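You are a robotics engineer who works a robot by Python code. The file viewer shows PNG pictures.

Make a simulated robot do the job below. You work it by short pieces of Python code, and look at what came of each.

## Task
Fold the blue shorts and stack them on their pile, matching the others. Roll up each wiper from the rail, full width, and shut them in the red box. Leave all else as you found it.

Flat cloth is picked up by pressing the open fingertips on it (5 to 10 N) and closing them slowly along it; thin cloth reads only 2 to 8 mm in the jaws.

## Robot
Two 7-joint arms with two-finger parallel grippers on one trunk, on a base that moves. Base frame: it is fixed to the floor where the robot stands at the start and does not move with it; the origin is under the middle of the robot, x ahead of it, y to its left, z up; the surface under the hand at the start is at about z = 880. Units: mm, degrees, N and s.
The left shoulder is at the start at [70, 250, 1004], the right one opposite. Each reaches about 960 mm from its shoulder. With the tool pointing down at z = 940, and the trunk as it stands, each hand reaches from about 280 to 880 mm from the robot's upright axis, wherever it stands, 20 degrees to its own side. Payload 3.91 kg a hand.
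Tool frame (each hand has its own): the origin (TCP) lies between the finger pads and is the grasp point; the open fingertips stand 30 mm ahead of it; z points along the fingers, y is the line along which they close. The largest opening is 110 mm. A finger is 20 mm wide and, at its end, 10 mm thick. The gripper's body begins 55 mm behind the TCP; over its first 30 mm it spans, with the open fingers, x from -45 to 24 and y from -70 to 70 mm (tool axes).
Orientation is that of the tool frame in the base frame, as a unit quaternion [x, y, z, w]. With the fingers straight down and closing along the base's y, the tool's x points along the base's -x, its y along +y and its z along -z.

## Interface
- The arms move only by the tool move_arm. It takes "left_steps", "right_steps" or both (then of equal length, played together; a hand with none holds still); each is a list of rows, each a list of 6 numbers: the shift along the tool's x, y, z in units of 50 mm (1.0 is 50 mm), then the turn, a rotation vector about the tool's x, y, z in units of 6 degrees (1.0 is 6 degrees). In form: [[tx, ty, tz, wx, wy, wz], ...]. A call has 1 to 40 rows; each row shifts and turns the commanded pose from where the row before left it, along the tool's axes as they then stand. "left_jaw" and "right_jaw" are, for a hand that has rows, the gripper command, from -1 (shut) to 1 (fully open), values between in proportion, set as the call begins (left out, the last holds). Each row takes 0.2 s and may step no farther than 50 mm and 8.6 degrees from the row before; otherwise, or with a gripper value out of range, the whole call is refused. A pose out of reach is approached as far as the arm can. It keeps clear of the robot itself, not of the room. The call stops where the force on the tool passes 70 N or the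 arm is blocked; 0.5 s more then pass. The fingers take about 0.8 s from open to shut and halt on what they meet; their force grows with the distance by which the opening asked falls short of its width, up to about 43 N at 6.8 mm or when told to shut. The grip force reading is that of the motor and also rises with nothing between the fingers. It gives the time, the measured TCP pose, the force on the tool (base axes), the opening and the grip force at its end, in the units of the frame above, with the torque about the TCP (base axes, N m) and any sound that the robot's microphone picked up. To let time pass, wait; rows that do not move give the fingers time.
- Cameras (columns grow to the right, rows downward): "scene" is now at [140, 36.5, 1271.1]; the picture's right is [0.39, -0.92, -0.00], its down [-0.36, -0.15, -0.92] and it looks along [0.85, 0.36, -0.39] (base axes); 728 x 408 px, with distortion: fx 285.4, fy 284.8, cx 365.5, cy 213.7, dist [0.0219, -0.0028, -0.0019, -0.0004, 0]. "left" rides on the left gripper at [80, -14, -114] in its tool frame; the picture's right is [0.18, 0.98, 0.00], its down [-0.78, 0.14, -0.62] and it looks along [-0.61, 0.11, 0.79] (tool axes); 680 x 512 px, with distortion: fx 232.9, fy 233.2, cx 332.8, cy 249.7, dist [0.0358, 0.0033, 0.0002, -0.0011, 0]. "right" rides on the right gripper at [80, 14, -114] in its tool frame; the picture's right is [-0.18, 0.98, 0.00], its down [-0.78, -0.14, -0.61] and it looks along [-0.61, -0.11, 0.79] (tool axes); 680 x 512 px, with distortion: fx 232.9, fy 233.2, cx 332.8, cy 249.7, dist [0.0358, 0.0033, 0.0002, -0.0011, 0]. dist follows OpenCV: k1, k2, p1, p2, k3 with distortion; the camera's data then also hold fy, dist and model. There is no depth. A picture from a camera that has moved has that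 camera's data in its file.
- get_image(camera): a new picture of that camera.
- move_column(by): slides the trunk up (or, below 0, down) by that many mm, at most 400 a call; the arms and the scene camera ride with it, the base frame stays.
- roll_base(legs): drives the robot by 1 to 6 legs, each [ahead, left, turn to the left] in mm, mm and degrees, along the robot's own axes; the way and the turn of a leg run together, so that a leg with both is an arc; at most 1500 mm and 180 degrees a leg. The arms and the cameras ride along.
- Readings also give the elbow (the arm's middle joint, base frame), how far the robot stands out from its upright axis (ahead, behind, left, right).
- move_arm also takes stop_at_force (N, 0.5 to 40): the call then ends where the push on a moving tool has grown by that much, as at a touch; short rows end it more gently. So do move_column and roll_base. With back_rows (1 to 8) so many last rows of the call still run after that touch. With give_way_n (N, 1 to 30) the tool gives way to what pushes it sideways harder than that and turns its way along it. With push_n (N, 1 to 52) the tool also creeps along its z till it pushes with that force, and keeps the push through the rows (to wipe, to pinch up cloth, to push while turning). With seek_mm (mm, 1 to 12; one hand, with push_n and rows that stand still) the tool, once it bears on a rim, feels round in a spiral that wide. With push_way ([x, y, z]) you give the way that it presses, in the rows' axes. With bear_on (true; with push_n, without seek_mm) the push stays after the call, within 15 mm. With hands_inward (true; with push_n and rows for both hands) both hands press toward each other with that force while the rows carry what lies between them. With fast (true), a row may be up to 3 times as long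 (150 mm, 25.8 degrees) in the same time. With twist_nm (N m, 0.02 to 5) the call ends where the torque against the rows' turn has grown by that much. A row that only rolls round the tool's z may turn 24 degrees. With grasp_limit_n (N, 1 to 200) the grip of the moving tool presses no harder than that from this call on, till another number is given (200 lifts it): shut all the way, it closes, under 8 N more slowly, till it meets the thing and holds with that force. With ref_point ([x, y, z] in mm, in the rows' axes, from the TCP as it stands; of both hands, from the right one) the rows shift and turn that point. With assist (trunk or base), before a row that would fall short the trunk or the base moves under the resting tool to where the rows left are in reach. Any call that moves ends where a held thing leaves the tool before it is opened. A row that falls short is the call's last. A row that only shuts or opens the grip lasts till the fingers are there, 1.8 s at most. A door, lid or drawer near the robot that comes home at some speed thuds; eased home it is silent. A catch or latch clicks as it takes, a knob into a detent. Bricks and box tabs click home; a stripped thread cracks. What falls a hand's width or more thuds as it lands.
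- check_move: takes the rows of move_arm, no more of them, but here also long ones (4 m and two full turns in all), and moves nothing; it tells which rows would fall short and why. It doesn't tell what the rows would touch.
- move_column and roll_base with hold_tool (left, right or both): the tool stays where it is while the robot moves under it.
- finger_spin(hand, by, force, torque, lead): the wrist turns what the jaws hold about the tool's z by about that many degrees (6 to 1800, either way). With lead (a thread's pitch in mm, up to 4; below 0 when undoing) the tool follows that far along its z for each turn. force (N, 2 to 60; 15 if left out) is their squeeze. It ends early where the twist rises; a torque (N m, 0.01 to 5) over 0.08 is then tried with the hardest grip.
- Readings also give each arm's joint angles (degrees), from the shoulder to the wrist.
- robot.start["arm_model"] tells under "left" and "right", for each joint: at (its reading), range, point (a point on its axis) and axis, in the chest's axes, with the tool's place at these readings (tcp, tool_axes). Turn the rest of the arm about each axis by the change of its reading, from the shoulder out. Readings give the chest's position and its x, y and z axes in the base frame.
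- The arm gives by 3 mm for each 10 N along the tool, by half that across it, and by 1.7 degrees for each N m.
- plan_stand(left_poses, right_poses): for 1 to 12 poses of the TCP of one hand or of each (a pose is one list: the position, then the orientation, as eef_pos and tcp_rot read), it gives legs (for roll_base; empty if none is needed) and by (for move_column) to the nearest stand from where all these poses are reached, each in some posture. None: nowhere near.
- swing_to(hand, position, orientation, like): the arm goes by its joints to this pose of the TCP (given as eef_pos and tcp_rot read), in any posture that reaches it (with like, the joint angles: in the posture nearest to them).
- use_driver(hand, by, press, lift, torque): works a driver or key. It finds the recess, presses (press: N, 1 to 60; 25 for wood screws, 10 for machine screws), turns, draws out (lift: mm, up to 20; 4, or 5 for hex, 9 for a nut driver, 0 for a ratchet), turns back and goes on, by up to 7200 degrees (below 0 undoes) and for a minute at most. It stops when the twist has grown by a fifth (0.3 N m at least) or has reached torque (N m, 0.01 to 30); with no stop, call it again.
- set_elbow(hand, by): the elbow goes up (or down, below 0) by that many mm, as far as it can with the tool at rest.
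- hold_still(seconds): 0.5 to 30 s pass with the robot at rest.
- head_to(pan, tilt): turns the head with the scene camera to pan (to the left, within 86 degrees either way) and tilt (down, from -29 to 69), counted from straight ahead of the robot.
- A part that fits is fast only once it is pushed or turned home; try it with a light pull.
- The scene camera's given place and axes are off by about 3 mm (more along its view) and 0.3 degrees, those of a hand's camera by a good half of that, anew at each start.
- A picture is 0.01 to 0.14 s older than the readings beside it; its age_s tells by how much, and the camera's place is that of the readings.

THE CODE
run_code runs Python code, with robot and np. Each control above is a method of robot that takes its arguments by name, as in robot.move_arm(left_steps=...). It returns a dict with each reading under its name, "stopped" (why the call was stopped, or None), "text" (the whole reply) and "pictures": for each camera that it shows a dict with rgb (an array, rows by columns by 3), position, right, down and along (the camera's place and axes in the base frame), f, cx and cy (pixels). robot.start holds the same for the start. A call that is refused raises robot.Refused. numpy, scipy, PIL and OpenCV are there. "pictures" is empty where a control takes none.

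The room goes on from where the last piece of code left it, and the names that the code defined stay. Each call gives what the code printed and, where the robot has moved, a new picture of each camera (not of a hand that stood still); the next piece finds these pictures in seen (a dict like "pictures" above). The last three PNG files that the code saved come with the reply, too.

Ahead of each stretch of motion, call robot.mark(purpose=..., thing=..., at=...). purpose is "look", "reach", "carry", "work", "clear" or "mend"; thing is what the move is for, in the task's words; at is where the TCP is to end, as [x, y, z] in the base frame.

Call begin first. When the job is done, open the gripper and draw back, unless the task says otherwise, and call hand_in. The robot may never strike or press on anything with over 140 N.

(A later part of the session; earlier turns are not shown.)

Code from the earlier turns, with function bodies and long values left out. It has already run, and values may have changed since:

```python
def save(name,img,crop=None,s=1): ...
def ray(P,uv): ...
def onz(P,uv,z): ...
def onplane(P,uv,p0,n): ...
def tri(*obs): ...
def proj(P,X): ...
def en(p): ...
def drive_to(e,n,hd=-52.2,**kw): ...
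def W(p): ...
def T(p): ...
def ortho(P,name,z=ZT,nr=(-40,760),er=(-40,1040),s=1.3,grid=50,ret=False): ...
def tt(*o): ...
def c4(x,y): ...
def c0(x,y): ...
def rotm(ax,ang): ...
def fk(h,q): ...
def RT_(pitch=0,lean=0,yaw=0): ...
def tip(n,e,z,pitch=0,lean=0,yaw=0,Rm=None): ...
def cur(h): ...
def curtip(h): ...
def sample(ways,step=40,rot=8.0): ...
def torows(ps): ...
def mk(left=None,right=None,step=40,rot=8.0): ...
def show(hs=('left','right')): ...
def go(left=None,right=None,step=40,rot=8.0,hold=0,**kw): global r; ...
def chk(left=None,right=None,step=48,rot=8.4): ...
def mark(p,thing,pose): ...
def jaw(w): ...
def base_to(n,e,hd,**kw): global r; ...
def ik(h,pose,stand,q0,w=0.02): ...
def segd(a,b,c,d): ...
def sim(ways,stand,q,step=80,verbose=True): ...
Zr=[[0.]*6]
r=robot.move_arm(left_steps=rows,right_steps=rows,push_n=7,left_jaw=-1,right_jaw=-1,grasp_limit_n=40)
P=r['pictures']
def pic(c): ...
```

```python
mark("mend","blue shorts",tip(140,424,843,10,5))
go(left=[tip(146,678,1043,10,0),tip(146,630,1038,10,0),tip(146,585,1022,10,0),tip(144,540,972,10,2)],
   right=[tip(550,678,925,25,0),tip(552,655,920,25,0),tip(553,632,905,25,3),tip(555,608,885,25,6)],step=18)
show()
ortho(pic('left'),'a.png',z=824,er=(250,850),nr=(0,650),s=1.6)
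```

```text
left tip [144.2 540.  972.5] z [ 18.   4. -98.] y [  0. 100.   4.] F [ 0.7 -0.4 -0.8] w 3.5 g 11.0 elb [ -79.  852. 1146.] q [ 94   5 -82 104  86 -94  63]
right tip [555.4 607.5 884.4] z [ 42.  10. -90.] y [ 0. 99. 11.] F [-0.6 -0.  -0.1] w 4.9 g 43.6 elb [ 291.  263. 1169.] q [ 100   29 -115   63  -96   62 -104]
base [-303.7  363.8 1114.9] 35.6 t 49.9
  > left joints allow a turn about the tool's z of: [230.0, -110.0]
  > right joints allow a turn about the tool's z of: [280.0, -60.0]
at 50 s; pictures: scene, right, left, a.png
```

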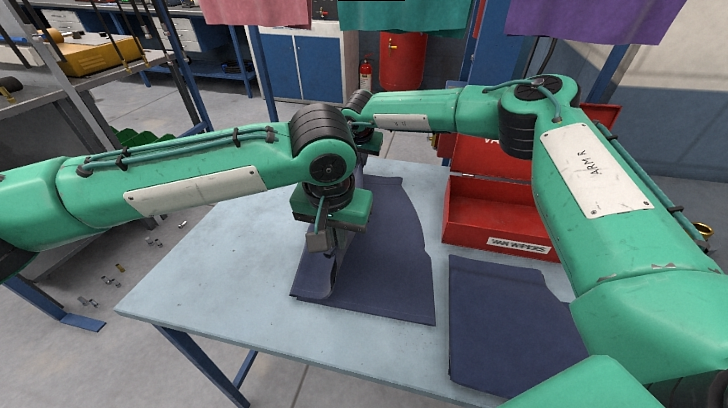

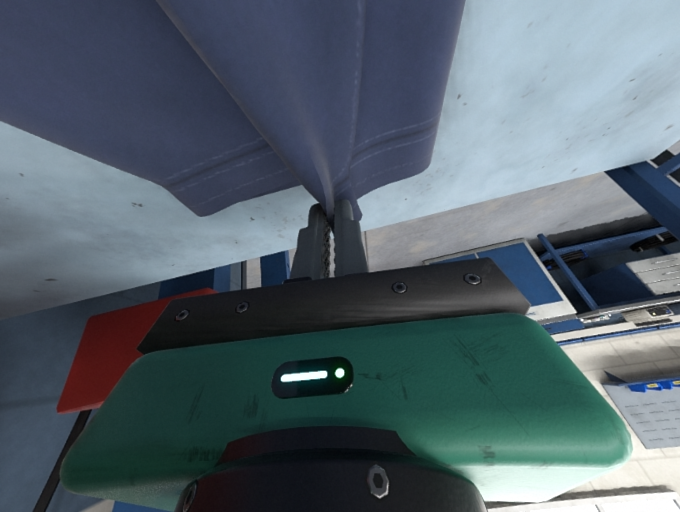

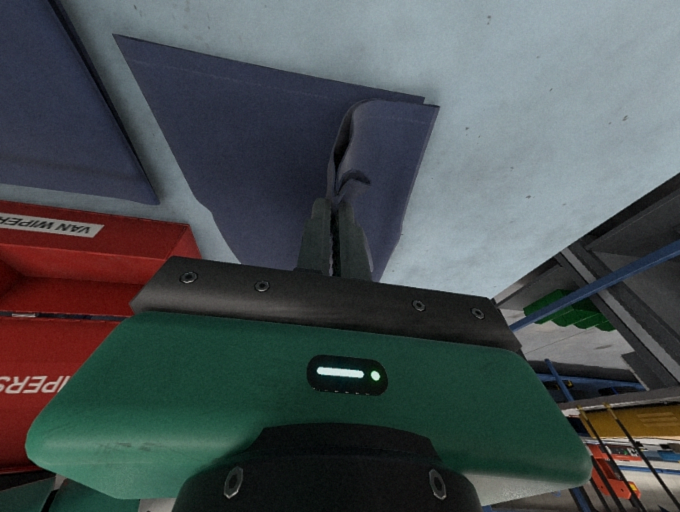

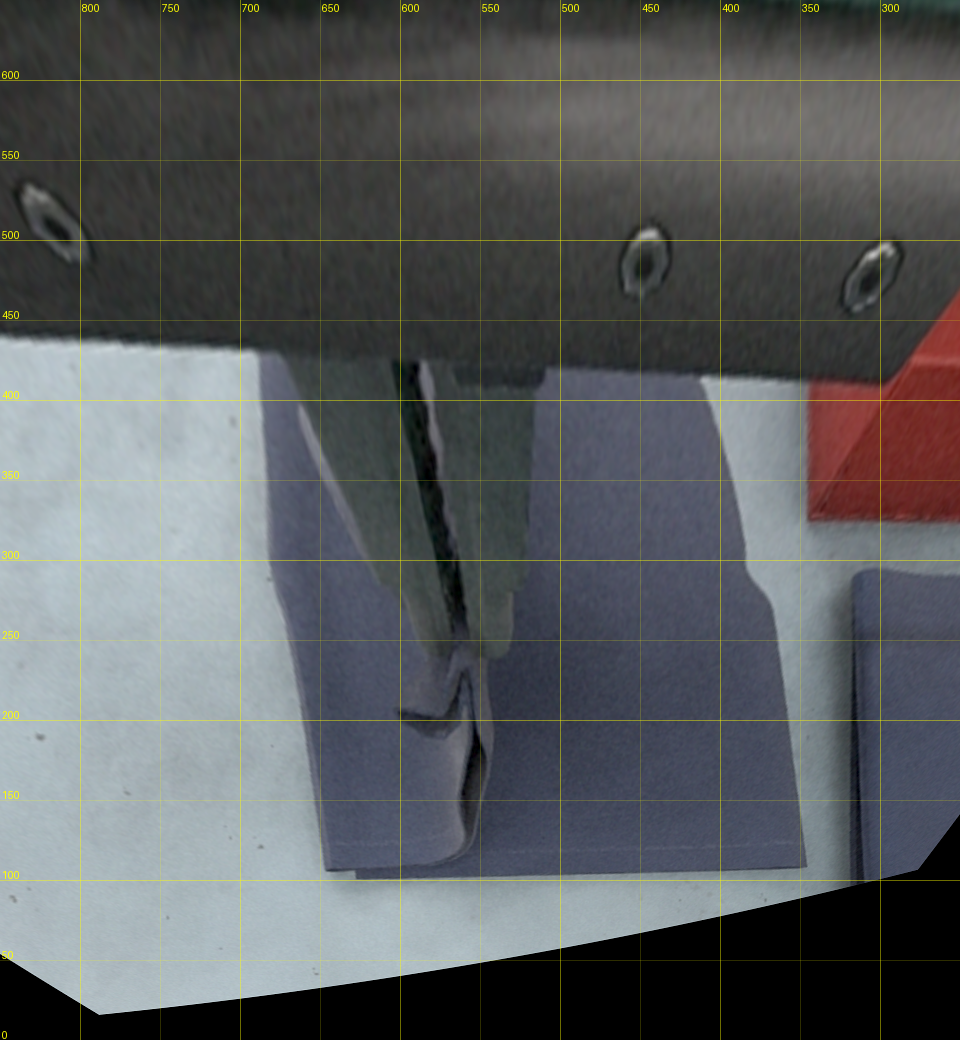

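```python
a=dict(left=[tip(143,475,905,10,4),tip(142,416,843,10,6)],right=[tip(556,578,863,25,9),tip(557,550,844,25,12)])
chk(**a)
go(**a,step=18)
show()
ortho(pic('left'),'a.png',z=826,er=(250,850),nr=(0,650),s=1.6)
ortho(pic('scene'),'b.png',z=826,er=(250,850),nr=(0,650),s=1.6)
```

```text
every row is in reach
left tip [142.8 416.8 842.1] z [ 17.  10. -98.] y [-0. 99. 10.] F [ 1.5  0.8 -0.4] w 3.5 g 11.3 elb [ -18.  742. 1086.] q [ 86 -13 -95  97  74 -90  75]
right tip [556.7 550.4 843.6] z [ 42.  18. -89.] y [-0. 98. 20.] F [-1.3 -0.1  0.2] w 4.9 g 43.0 elb [ 298.  193. 1152.] q [  98   39 -116   73 -100   54 -101]
base [-303.6  363.8 1113.5] 35.6 t 53.0
  > left joints allow a turn about the tool's z of: [240.0, -110.0]
  > right joints allow a turn about the tool's z of: [280.0, -70.0]
at 53 s; pictures: scene, right, left, a.png, b.png
```

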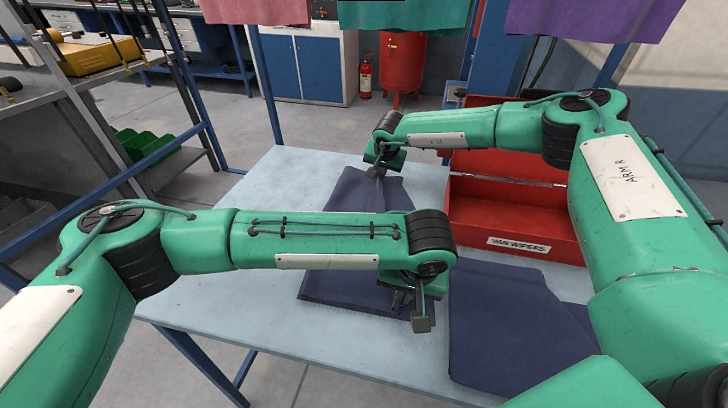

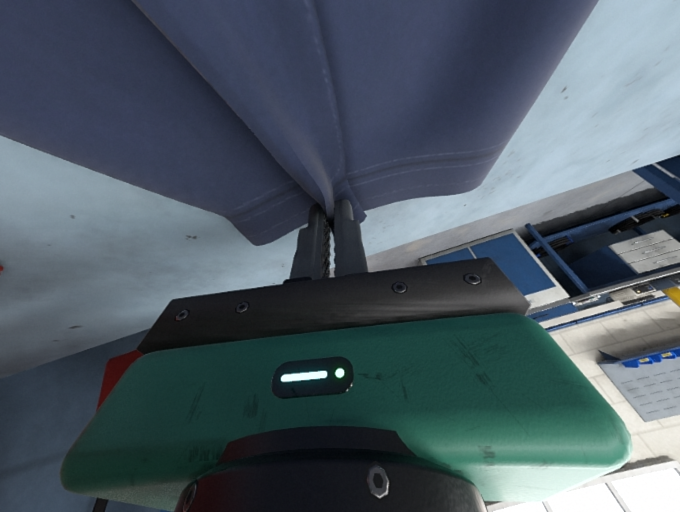

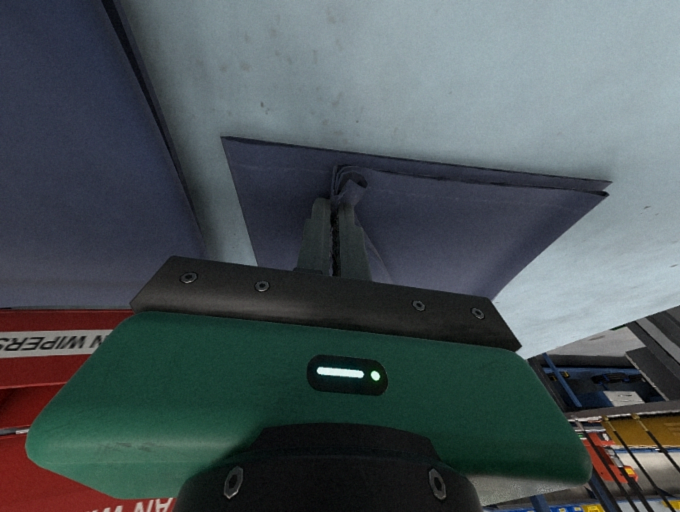

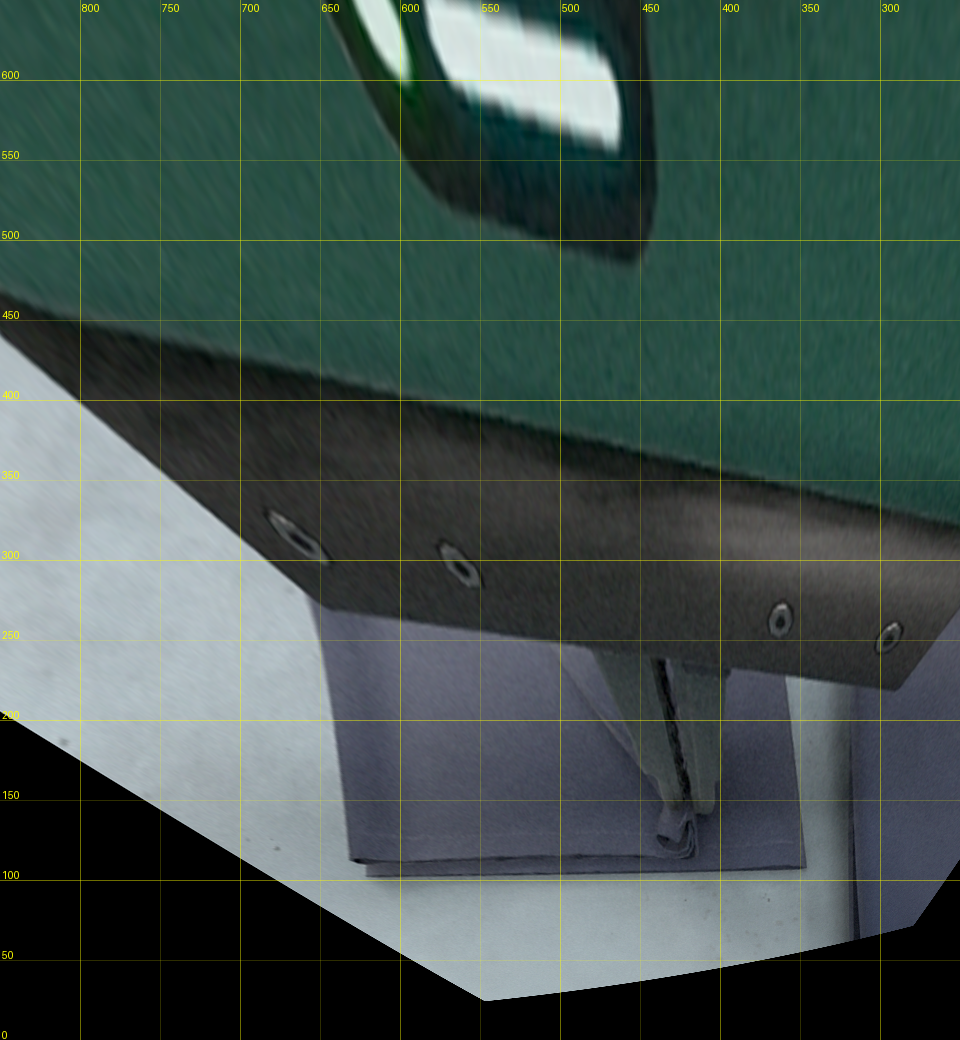

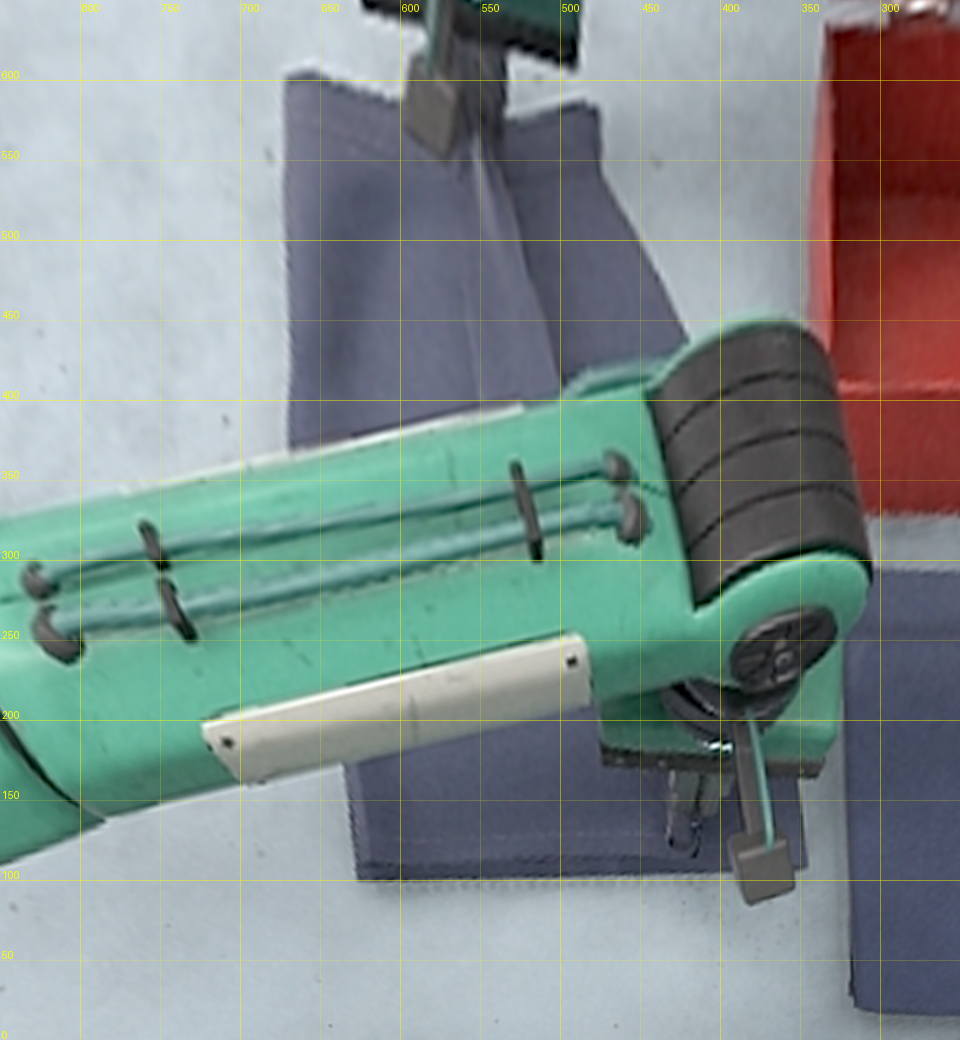

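```python
mark("clear","blue shorts",cur('left'))
r=robot.move_arm(left_steps=Zr*5,right_steps=Zr*5,left_jaw=0.6,right_jaw=0.6)
show()
ortho(pic('scene'),'b.png',z=830,er=(250,850),nr=(0,650),s=1.6)
```

```text
left tip [141.9 415.7 842.3] z [ 17.  11. -98.] y [-0. 99. 11.] F [-0.1 -0.4 -0.4] w 88.0 g 0.0 elb [ -18.  742. 1086.] q [ 86 -13 -95  97  74 -90  74]
right tip [557.2 550.5 843.7] z [ 42.  19. -89.] y [-0. 98. 21.] F [ 0.4 -0.2  0.5] w 88.3 g 0.1 elb [ 298.  192. 1151.] q [  98   39 -116   73 -100   53 -101]
base [-303.7  363.8 1113.4] 35.6 t 54.9
  > left_mean force: [-0.23, -0.18, -0.38]
  > right_mean force: [0.11, -0.08, 0.37]
  > left joints allow a turn about the tool's z of: [240.0, -110.0]
  > right joints allow a turn about the tool's z of: [280.0, -70.0]
at 55 s; pictures: scene, right, left, b.png
```

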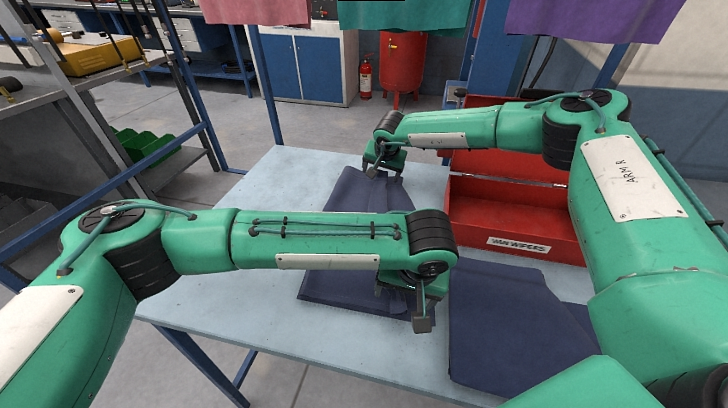

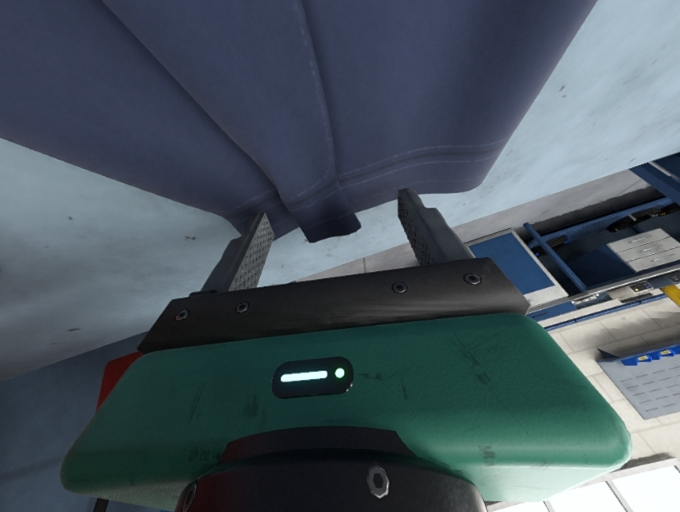

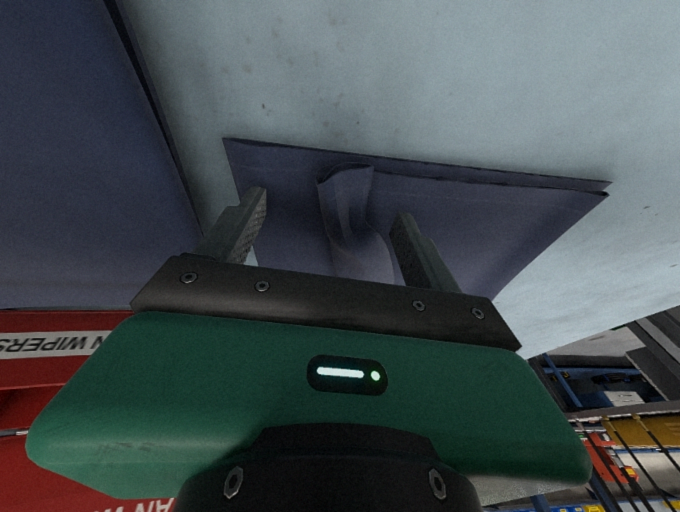

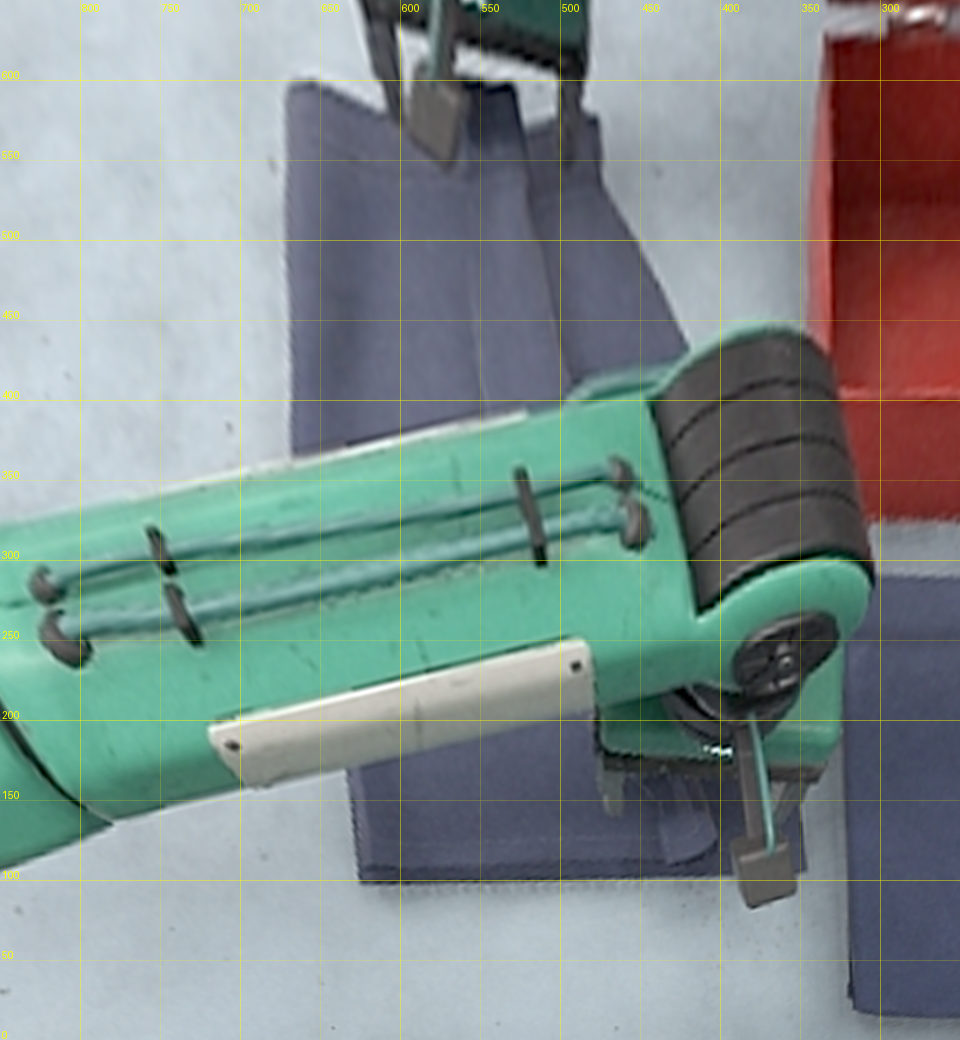

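```python
up=dict(left=[tip(160,440,872,12,2)],right=[tip(535,560,880,25,5)])
pre=dict(left=[tip(190,500,868,15,-6),tip(205,525,835,15,-10)],right=[tip(475,580,870,25,-6),tip(445,585,837,25,-10)])
sw=dict(left=[tip(200,372,835,15,-10)],right=[tip(455,428,837,25,-10)])
chk(left=up['left']+pre['left']+sw['left'],right=up['right']+pre['right']+sw['right'])
mark("mend","blue shorts",pre['left'][-1])
go(**up,step=30)
go(**pre,step=22,left_jaw=-0.9,right_jaw=-0.9)
show()
ortho(pic('scene'),'b.png',z=832,er=(250,850),nr=(0,650),s=1.6)
```

```text
every row is in reach
left tip [204.  525.6 834.4] z [ 25. -17. -95.] y [ -0.  98. -17.] F [-0.3 -0.5 -0.1] w 4.6 g 0.0 elb [ -84.  852. 1048.] q [ 80   6 -90  96  74 -74  57]
right tip [443.9 586.  837.1] z [ 42. -16. -89.] y [ -0.  98. -17.] F [ 0.2 -0.   0.2] w 6.8 g 0.0 elb [ 286.  281. 1179.] q [ 102   26 -122   80 -101   75  -90]
base [-303.6  363.8 1113.7] 35.6 t 57.9
  > left joints allow a turn about the tool's z of: [230.0, -140.0]
  > right joints allow a turn about the tool's z of: [270.0, -80.0]
at 58 s; pictures: scene, right, left, b.png
```

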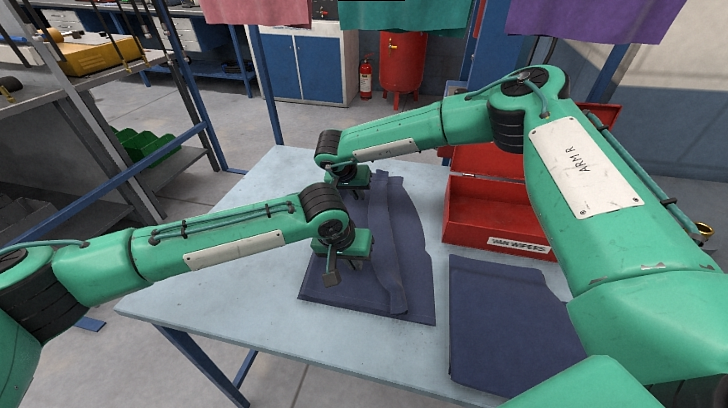

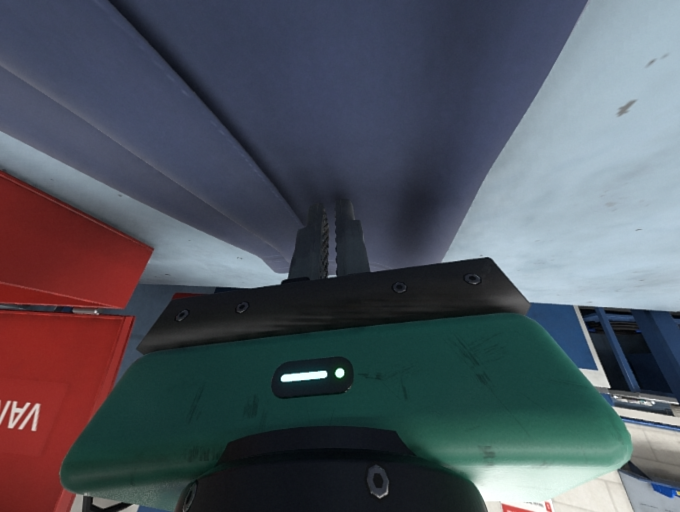

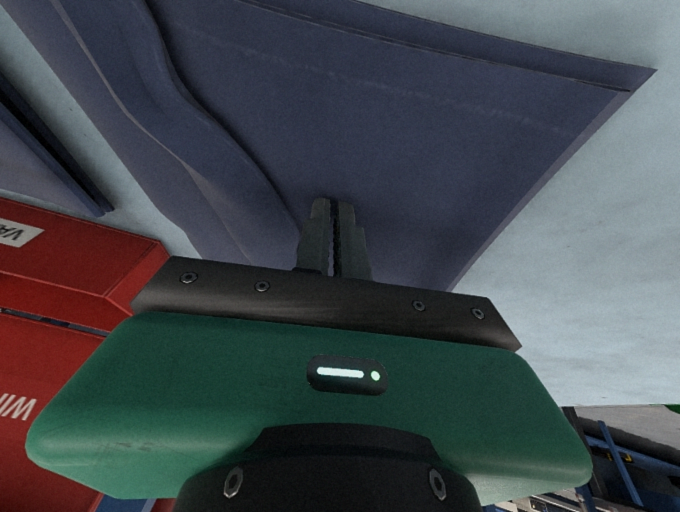

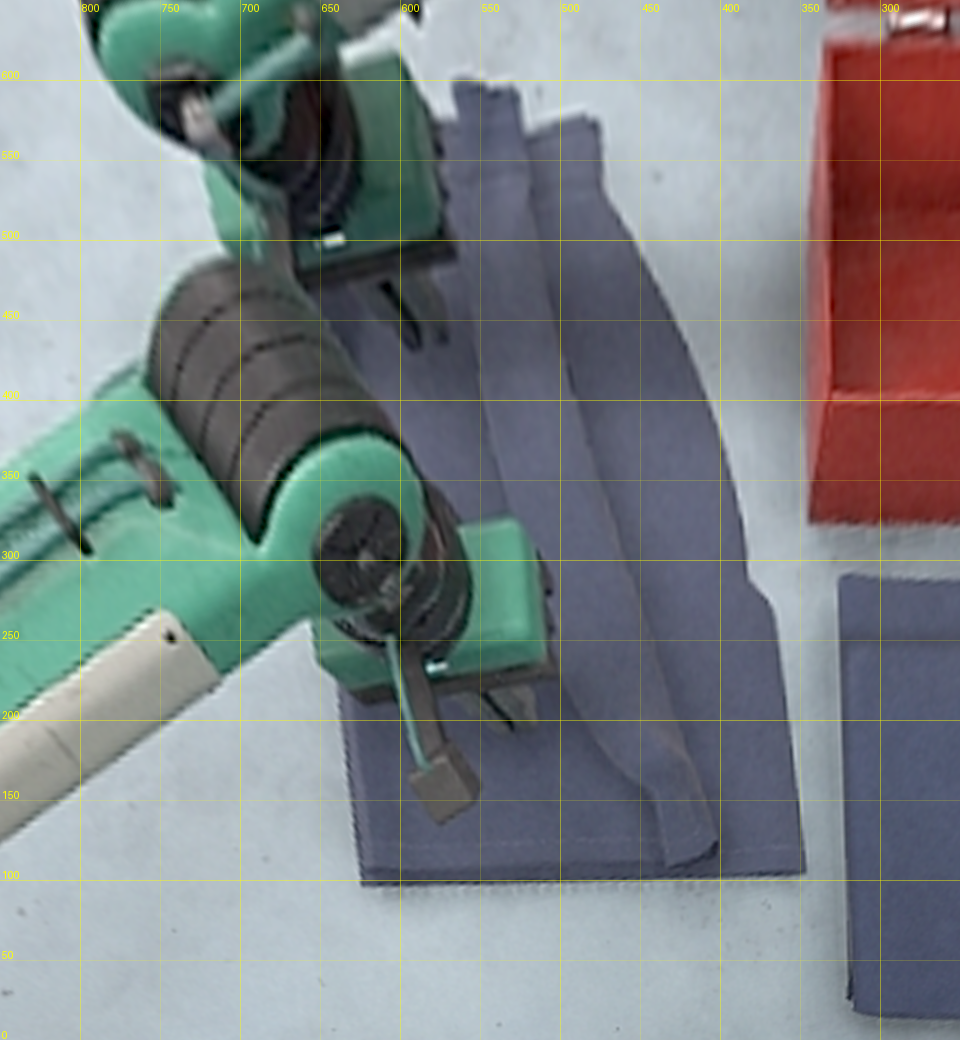

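```python
mark("mend","blue shorts",sw['left'][-1])
go(left=[tip(204,500,833,15,-10),tip(203,440,833,15,-10)],right=[tip(445,562,835.5,25,-10),tip(448,500,835.5,25,-10)],step=14)
show()
ortho(pic('scene'),'b.png',z=832,er=(250,850),nr=(0,650),s=1.6)
```

```text
left tip [203.5 439.9 833.4] z [ 26. -16. -95.] y [  0.  99. -17.] F [ 0.3 -0.4 -0.1] w 4.6 g 0.1 elb [ -46.  794. 1047.] q [ 80  -4 -91  94  71 -75  65]
right tip [447.8 500.4 835. ] z [ 42. -16. -89.] y [  0.  98. -18.] F [0.4 0.2 0.5] w 5.9 g 0.0 elb [ 292.  204. 1192.] q [ 106   37 -126   91 -104   73  -89]
base [-303.7  363.8 1114.5] 35.6 t 60.0
  > left joints allow a turn about the tool's z of: [240.0, -130.0]
  > right joints allow a turn about the tool's z of: [270.0, -80.0]
at 60 s; pictures: scene, right, left, b.png
```

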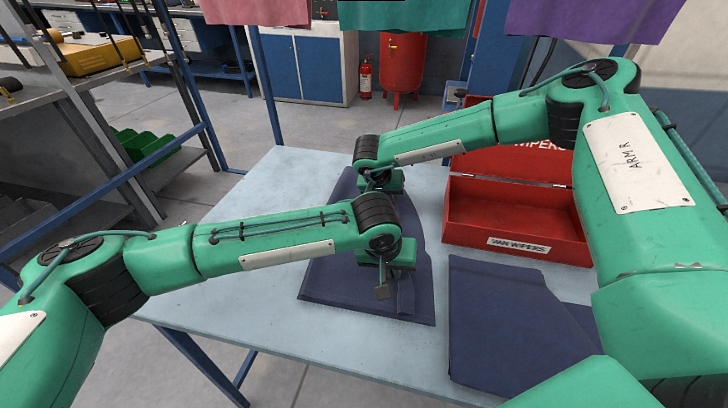

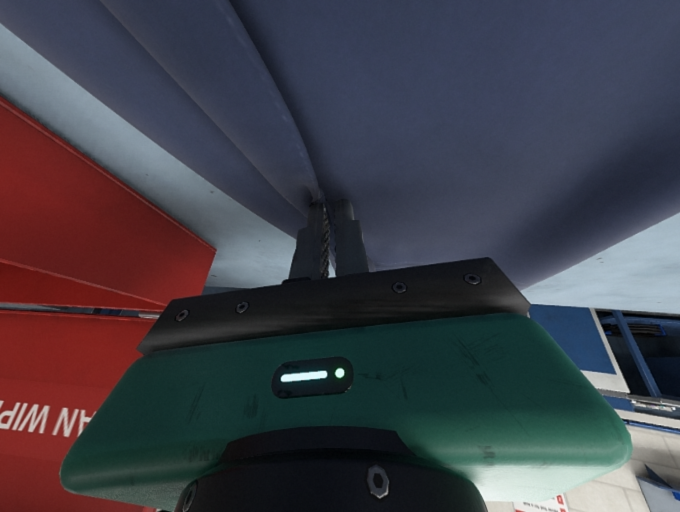

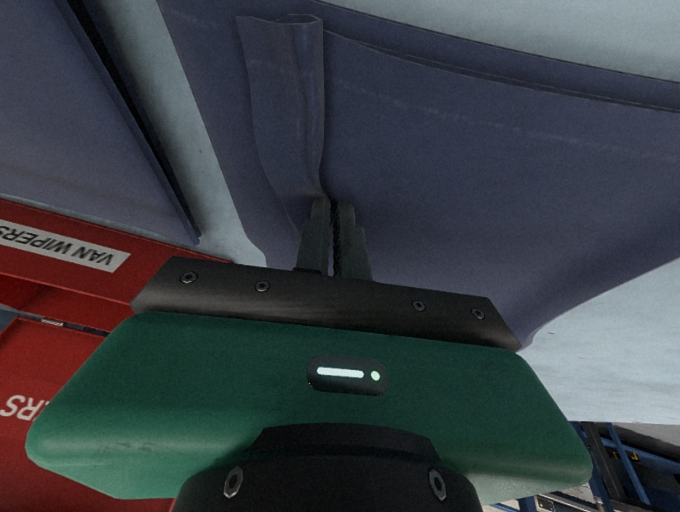

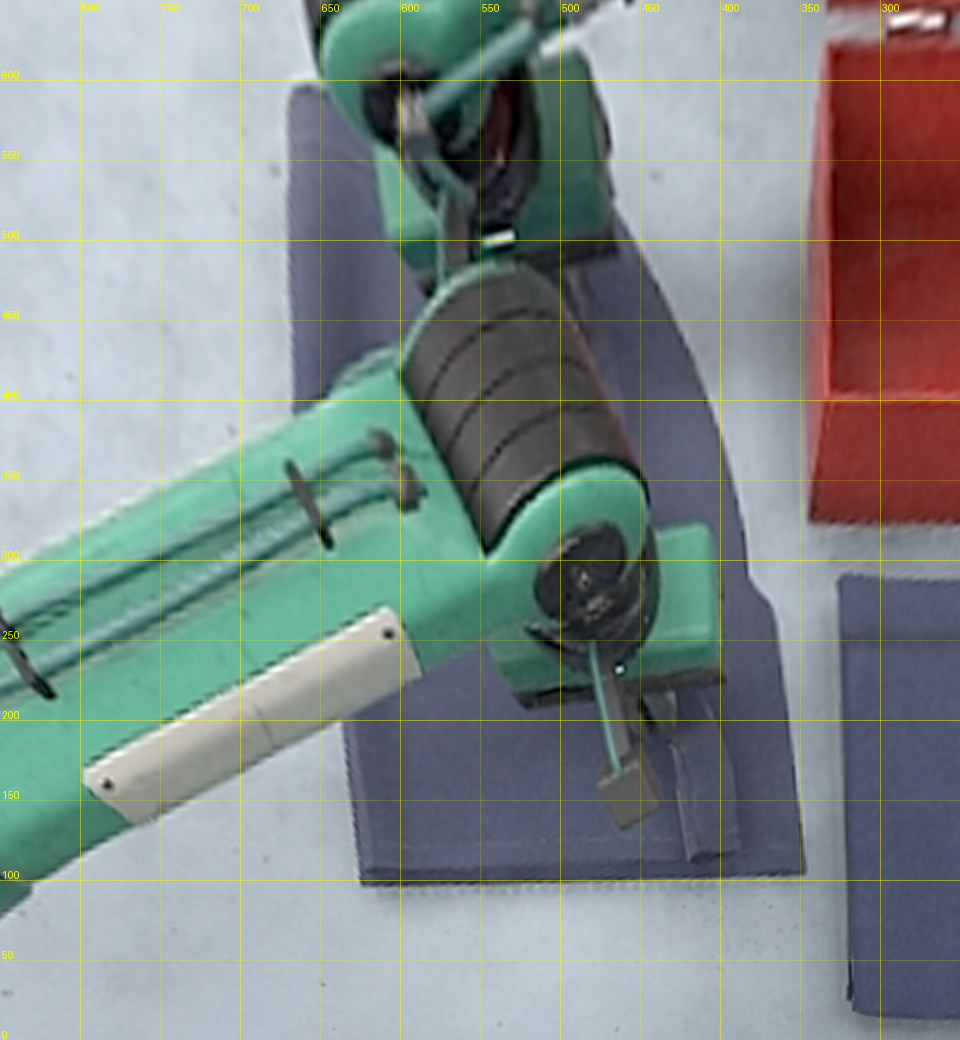

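```python
go(left=[tip(200,375,833,15,-10),tip(198,362,838,15,-10),tip(195,365,875,15,-10)],right=[tip(452,432,835.5,25,-10),tip(453,420,840,25,-10),tip(450,425,880,25,-10)],step=14)
show()
ortho(pic('scene'),'b.png',z=830,er=(250,850),nr=(0,650),s=1.6)
```

```text
left tip [194.8 365.7 876.2] z [ 26. -17. -95.] y [  0.  98. -18.] F [ 0.3 -0.5 -0.4] w 4.6 g 0.0 elb [ -19.  741. 1067.] q [ 83 -13 -88  92  72 -79  71]
right tip [449.7 423.9 880.3] z [ 42. -15. -89.] y [ -0.  99. -17.] F [0.3 0.2 0.1] w 5.9 g 0.0 elb [ 281.  112. 1196.] q [ 110   50 -122  101 -107   78  -93]
base [-303.7  363.8 1113.7] 35.6 t 62.5
  > left joints allow a turn about the tool's z of: [240.0, -110.0]
  > right joints allow a turn about the tool's z of: [270.0, -80.0]
at 62 s; pictures: scene, right, left, b.png
```

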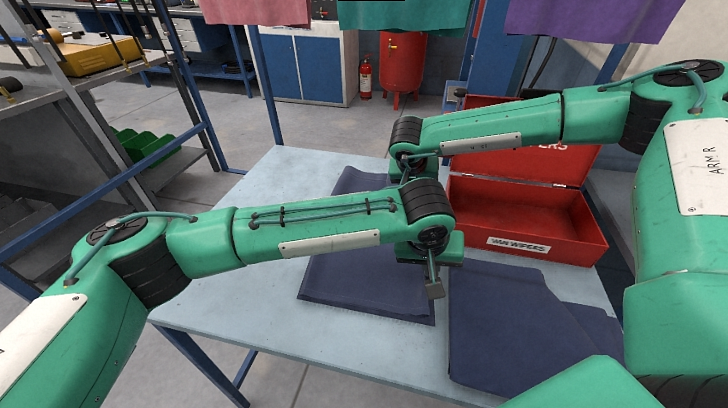

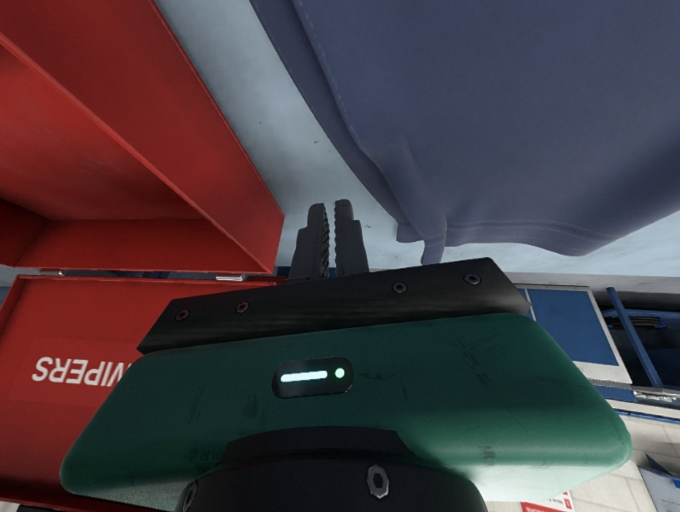

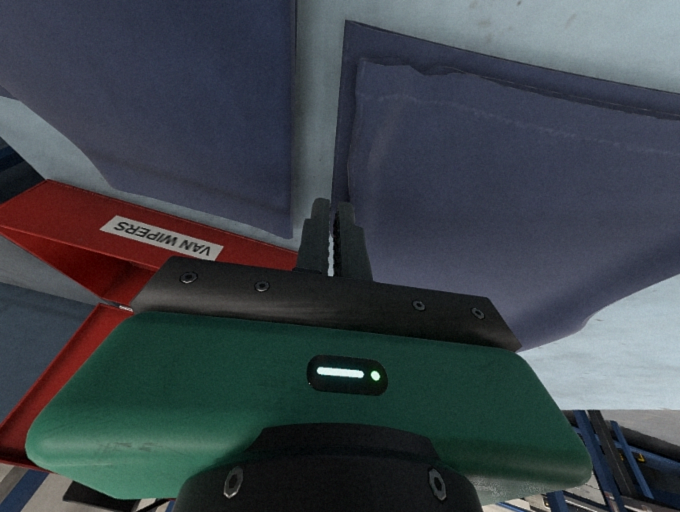

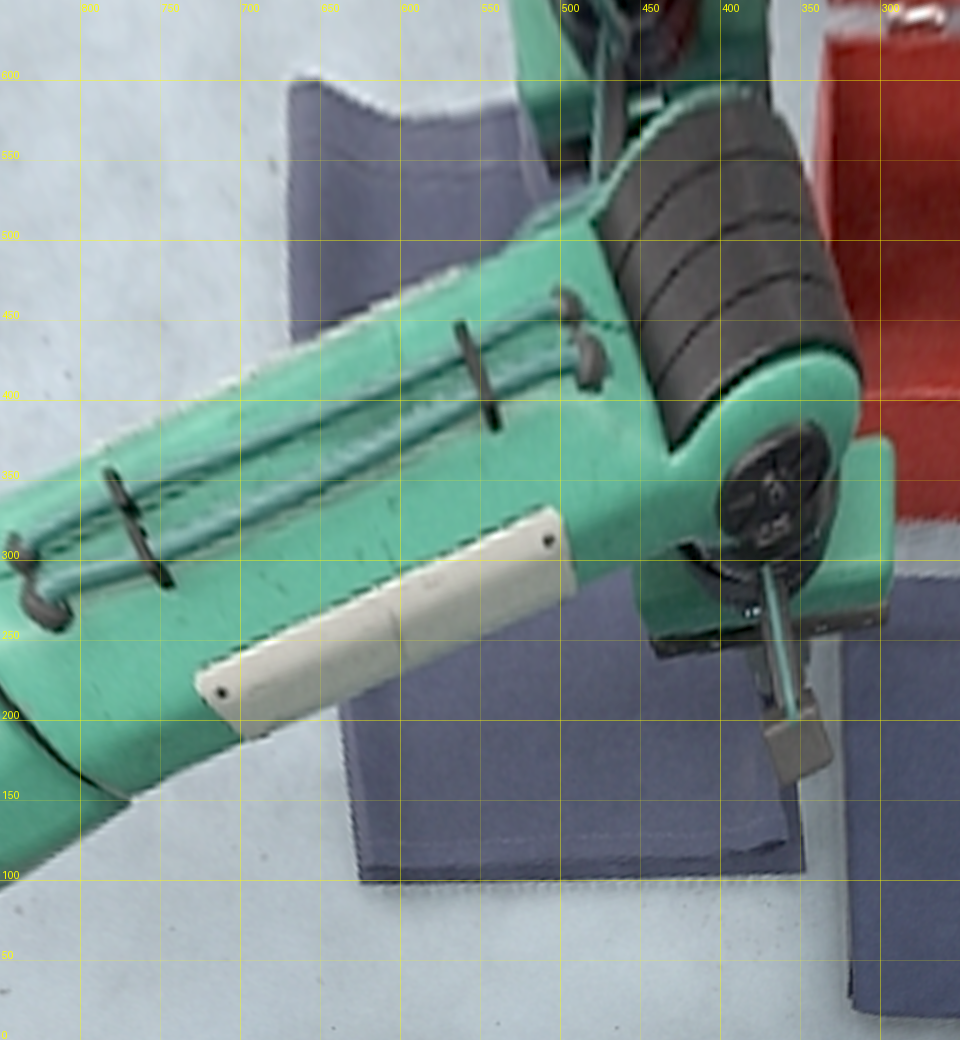

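```python
save('a.png',seen['right']['rgb'],(330,100,620,290),5)
ortho(seen['right'],'b.png',z=830,er=(350,720),nr=(350,650),s=3)
```

```text
at 62 s; pictures: a.png, b.png
```

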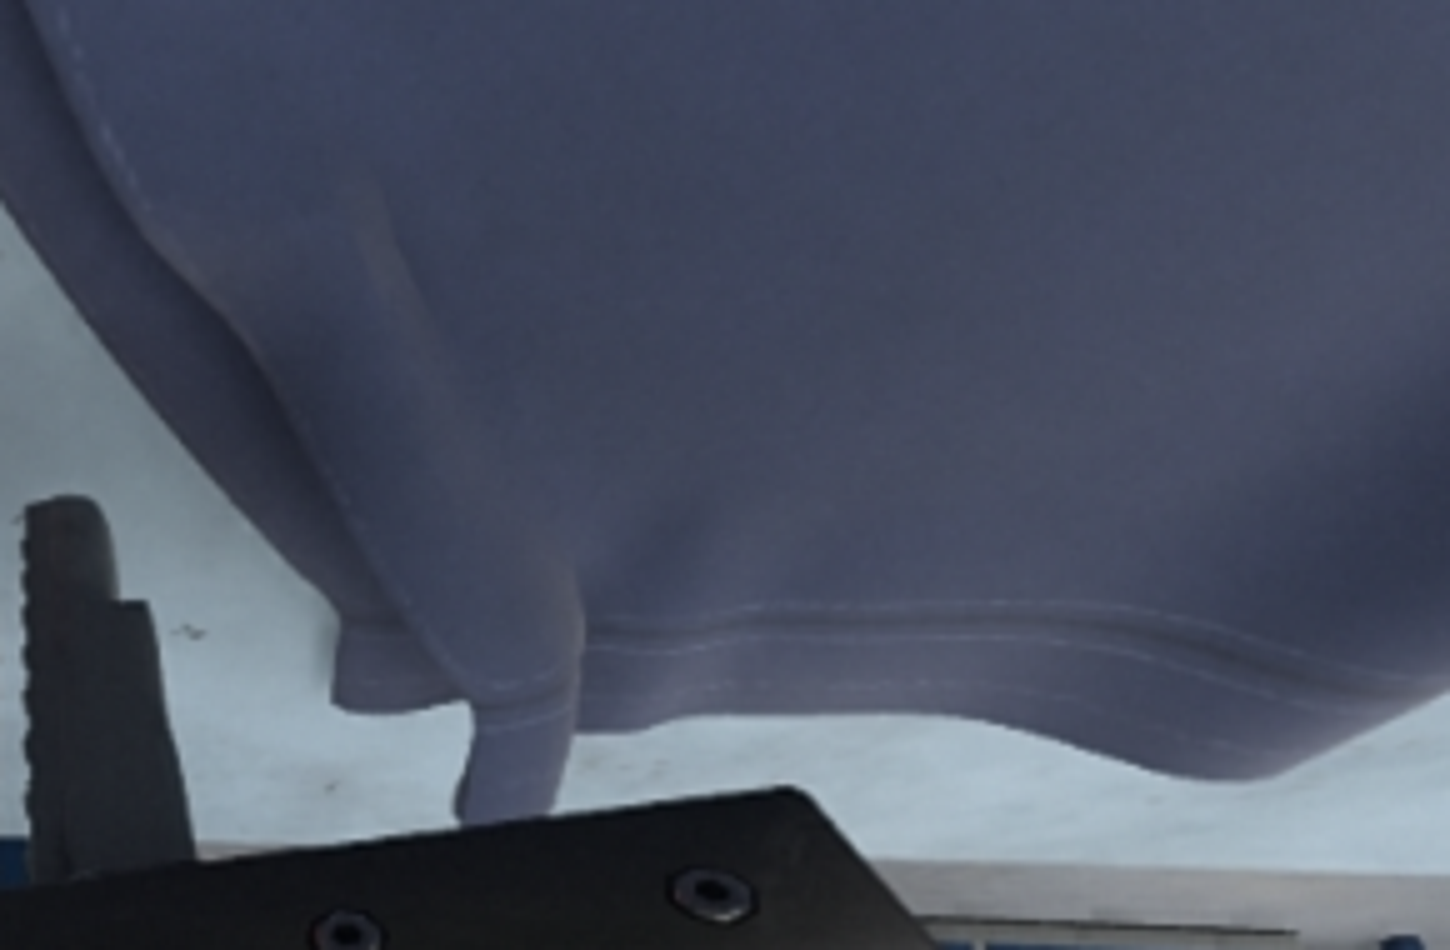

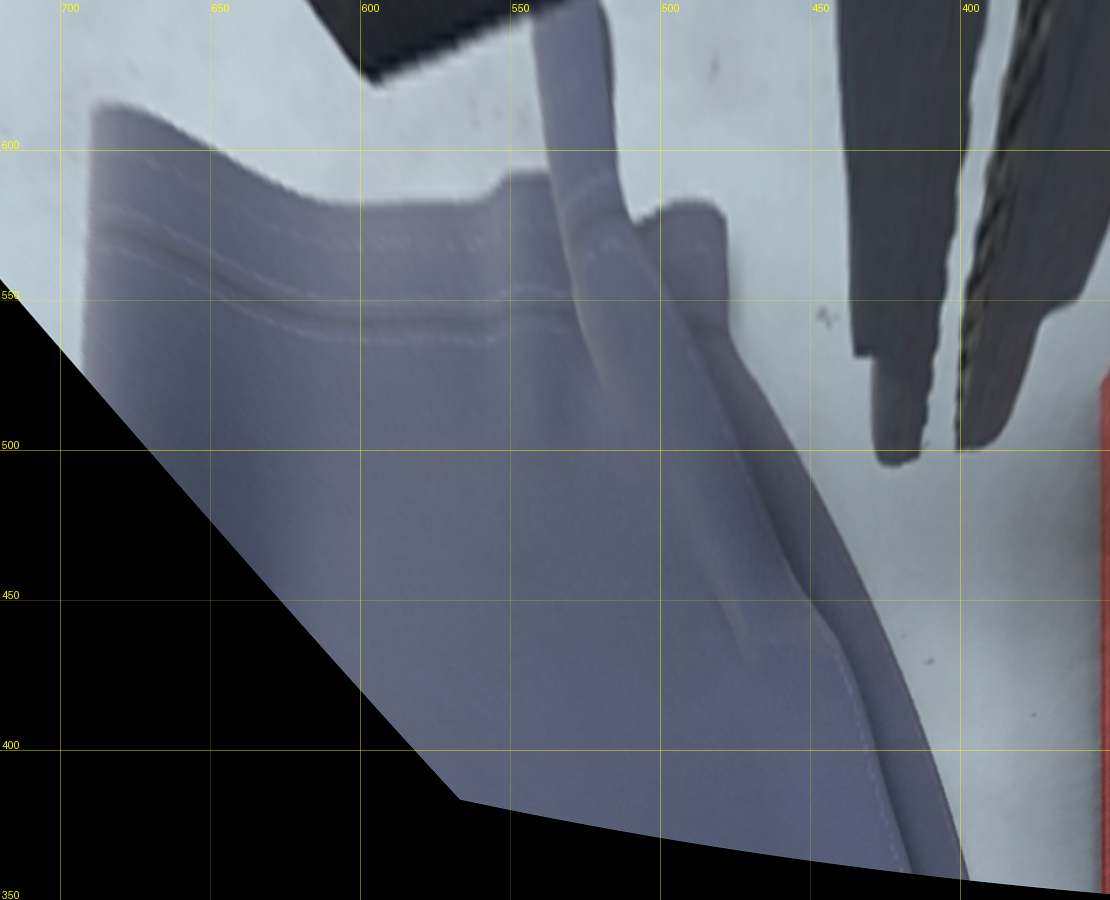

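```python
a=dict(left=[tip(195,450,910,12,-6),tip(200,540,935,10,-3),tip(205,600,945,8,0),tip(210,680,950,5,0),tip(210,700,950,5,0)],
       right=[tip(490,505,892,25,-10),tip(550,565,875,25,-10),tip(563,552,839,25,-8),tip(564,472,838,25,-4),tip(545,455,885,25,-4)])
chk(**a)
mark("mend","blue shorts",a['right'][3])
go(**a,step=22)
show()
ortho(pic('scene'),'b.png',z=828,er=(250,850),nr=(0,650),s=1.6)
```

```text
every row is in reach
left tip [208.9 700.3 948.8] z [   9.   -1. -100.] y [ -0. 100.  -1.] F [-0.2 -0.2 -0.4] w 4.6 g 0.1 elb [-123.  902. 1122.] q [ 90  15 -83  87  87 -93  36]
right tip [544.8 454.7 885.6] z [ 43.  -6. -90.] y [  0. 100.  -7.] F [0.2 0.1 0.2] w 5.9 g 0.0 elb [ 290.  144. 1180.] q [ 105   46 -118   82 -104   70 -105]
base [-303.7  363.8 1115.6] 35.6 t 66.6
  > left joints allow a turn about the tool's z of: [200.0, -130.0]
  > right joints allow a turn about the tool's z of: [280.0, -60.0]
at 67 s; pictures: scene, right, left, b.png
```

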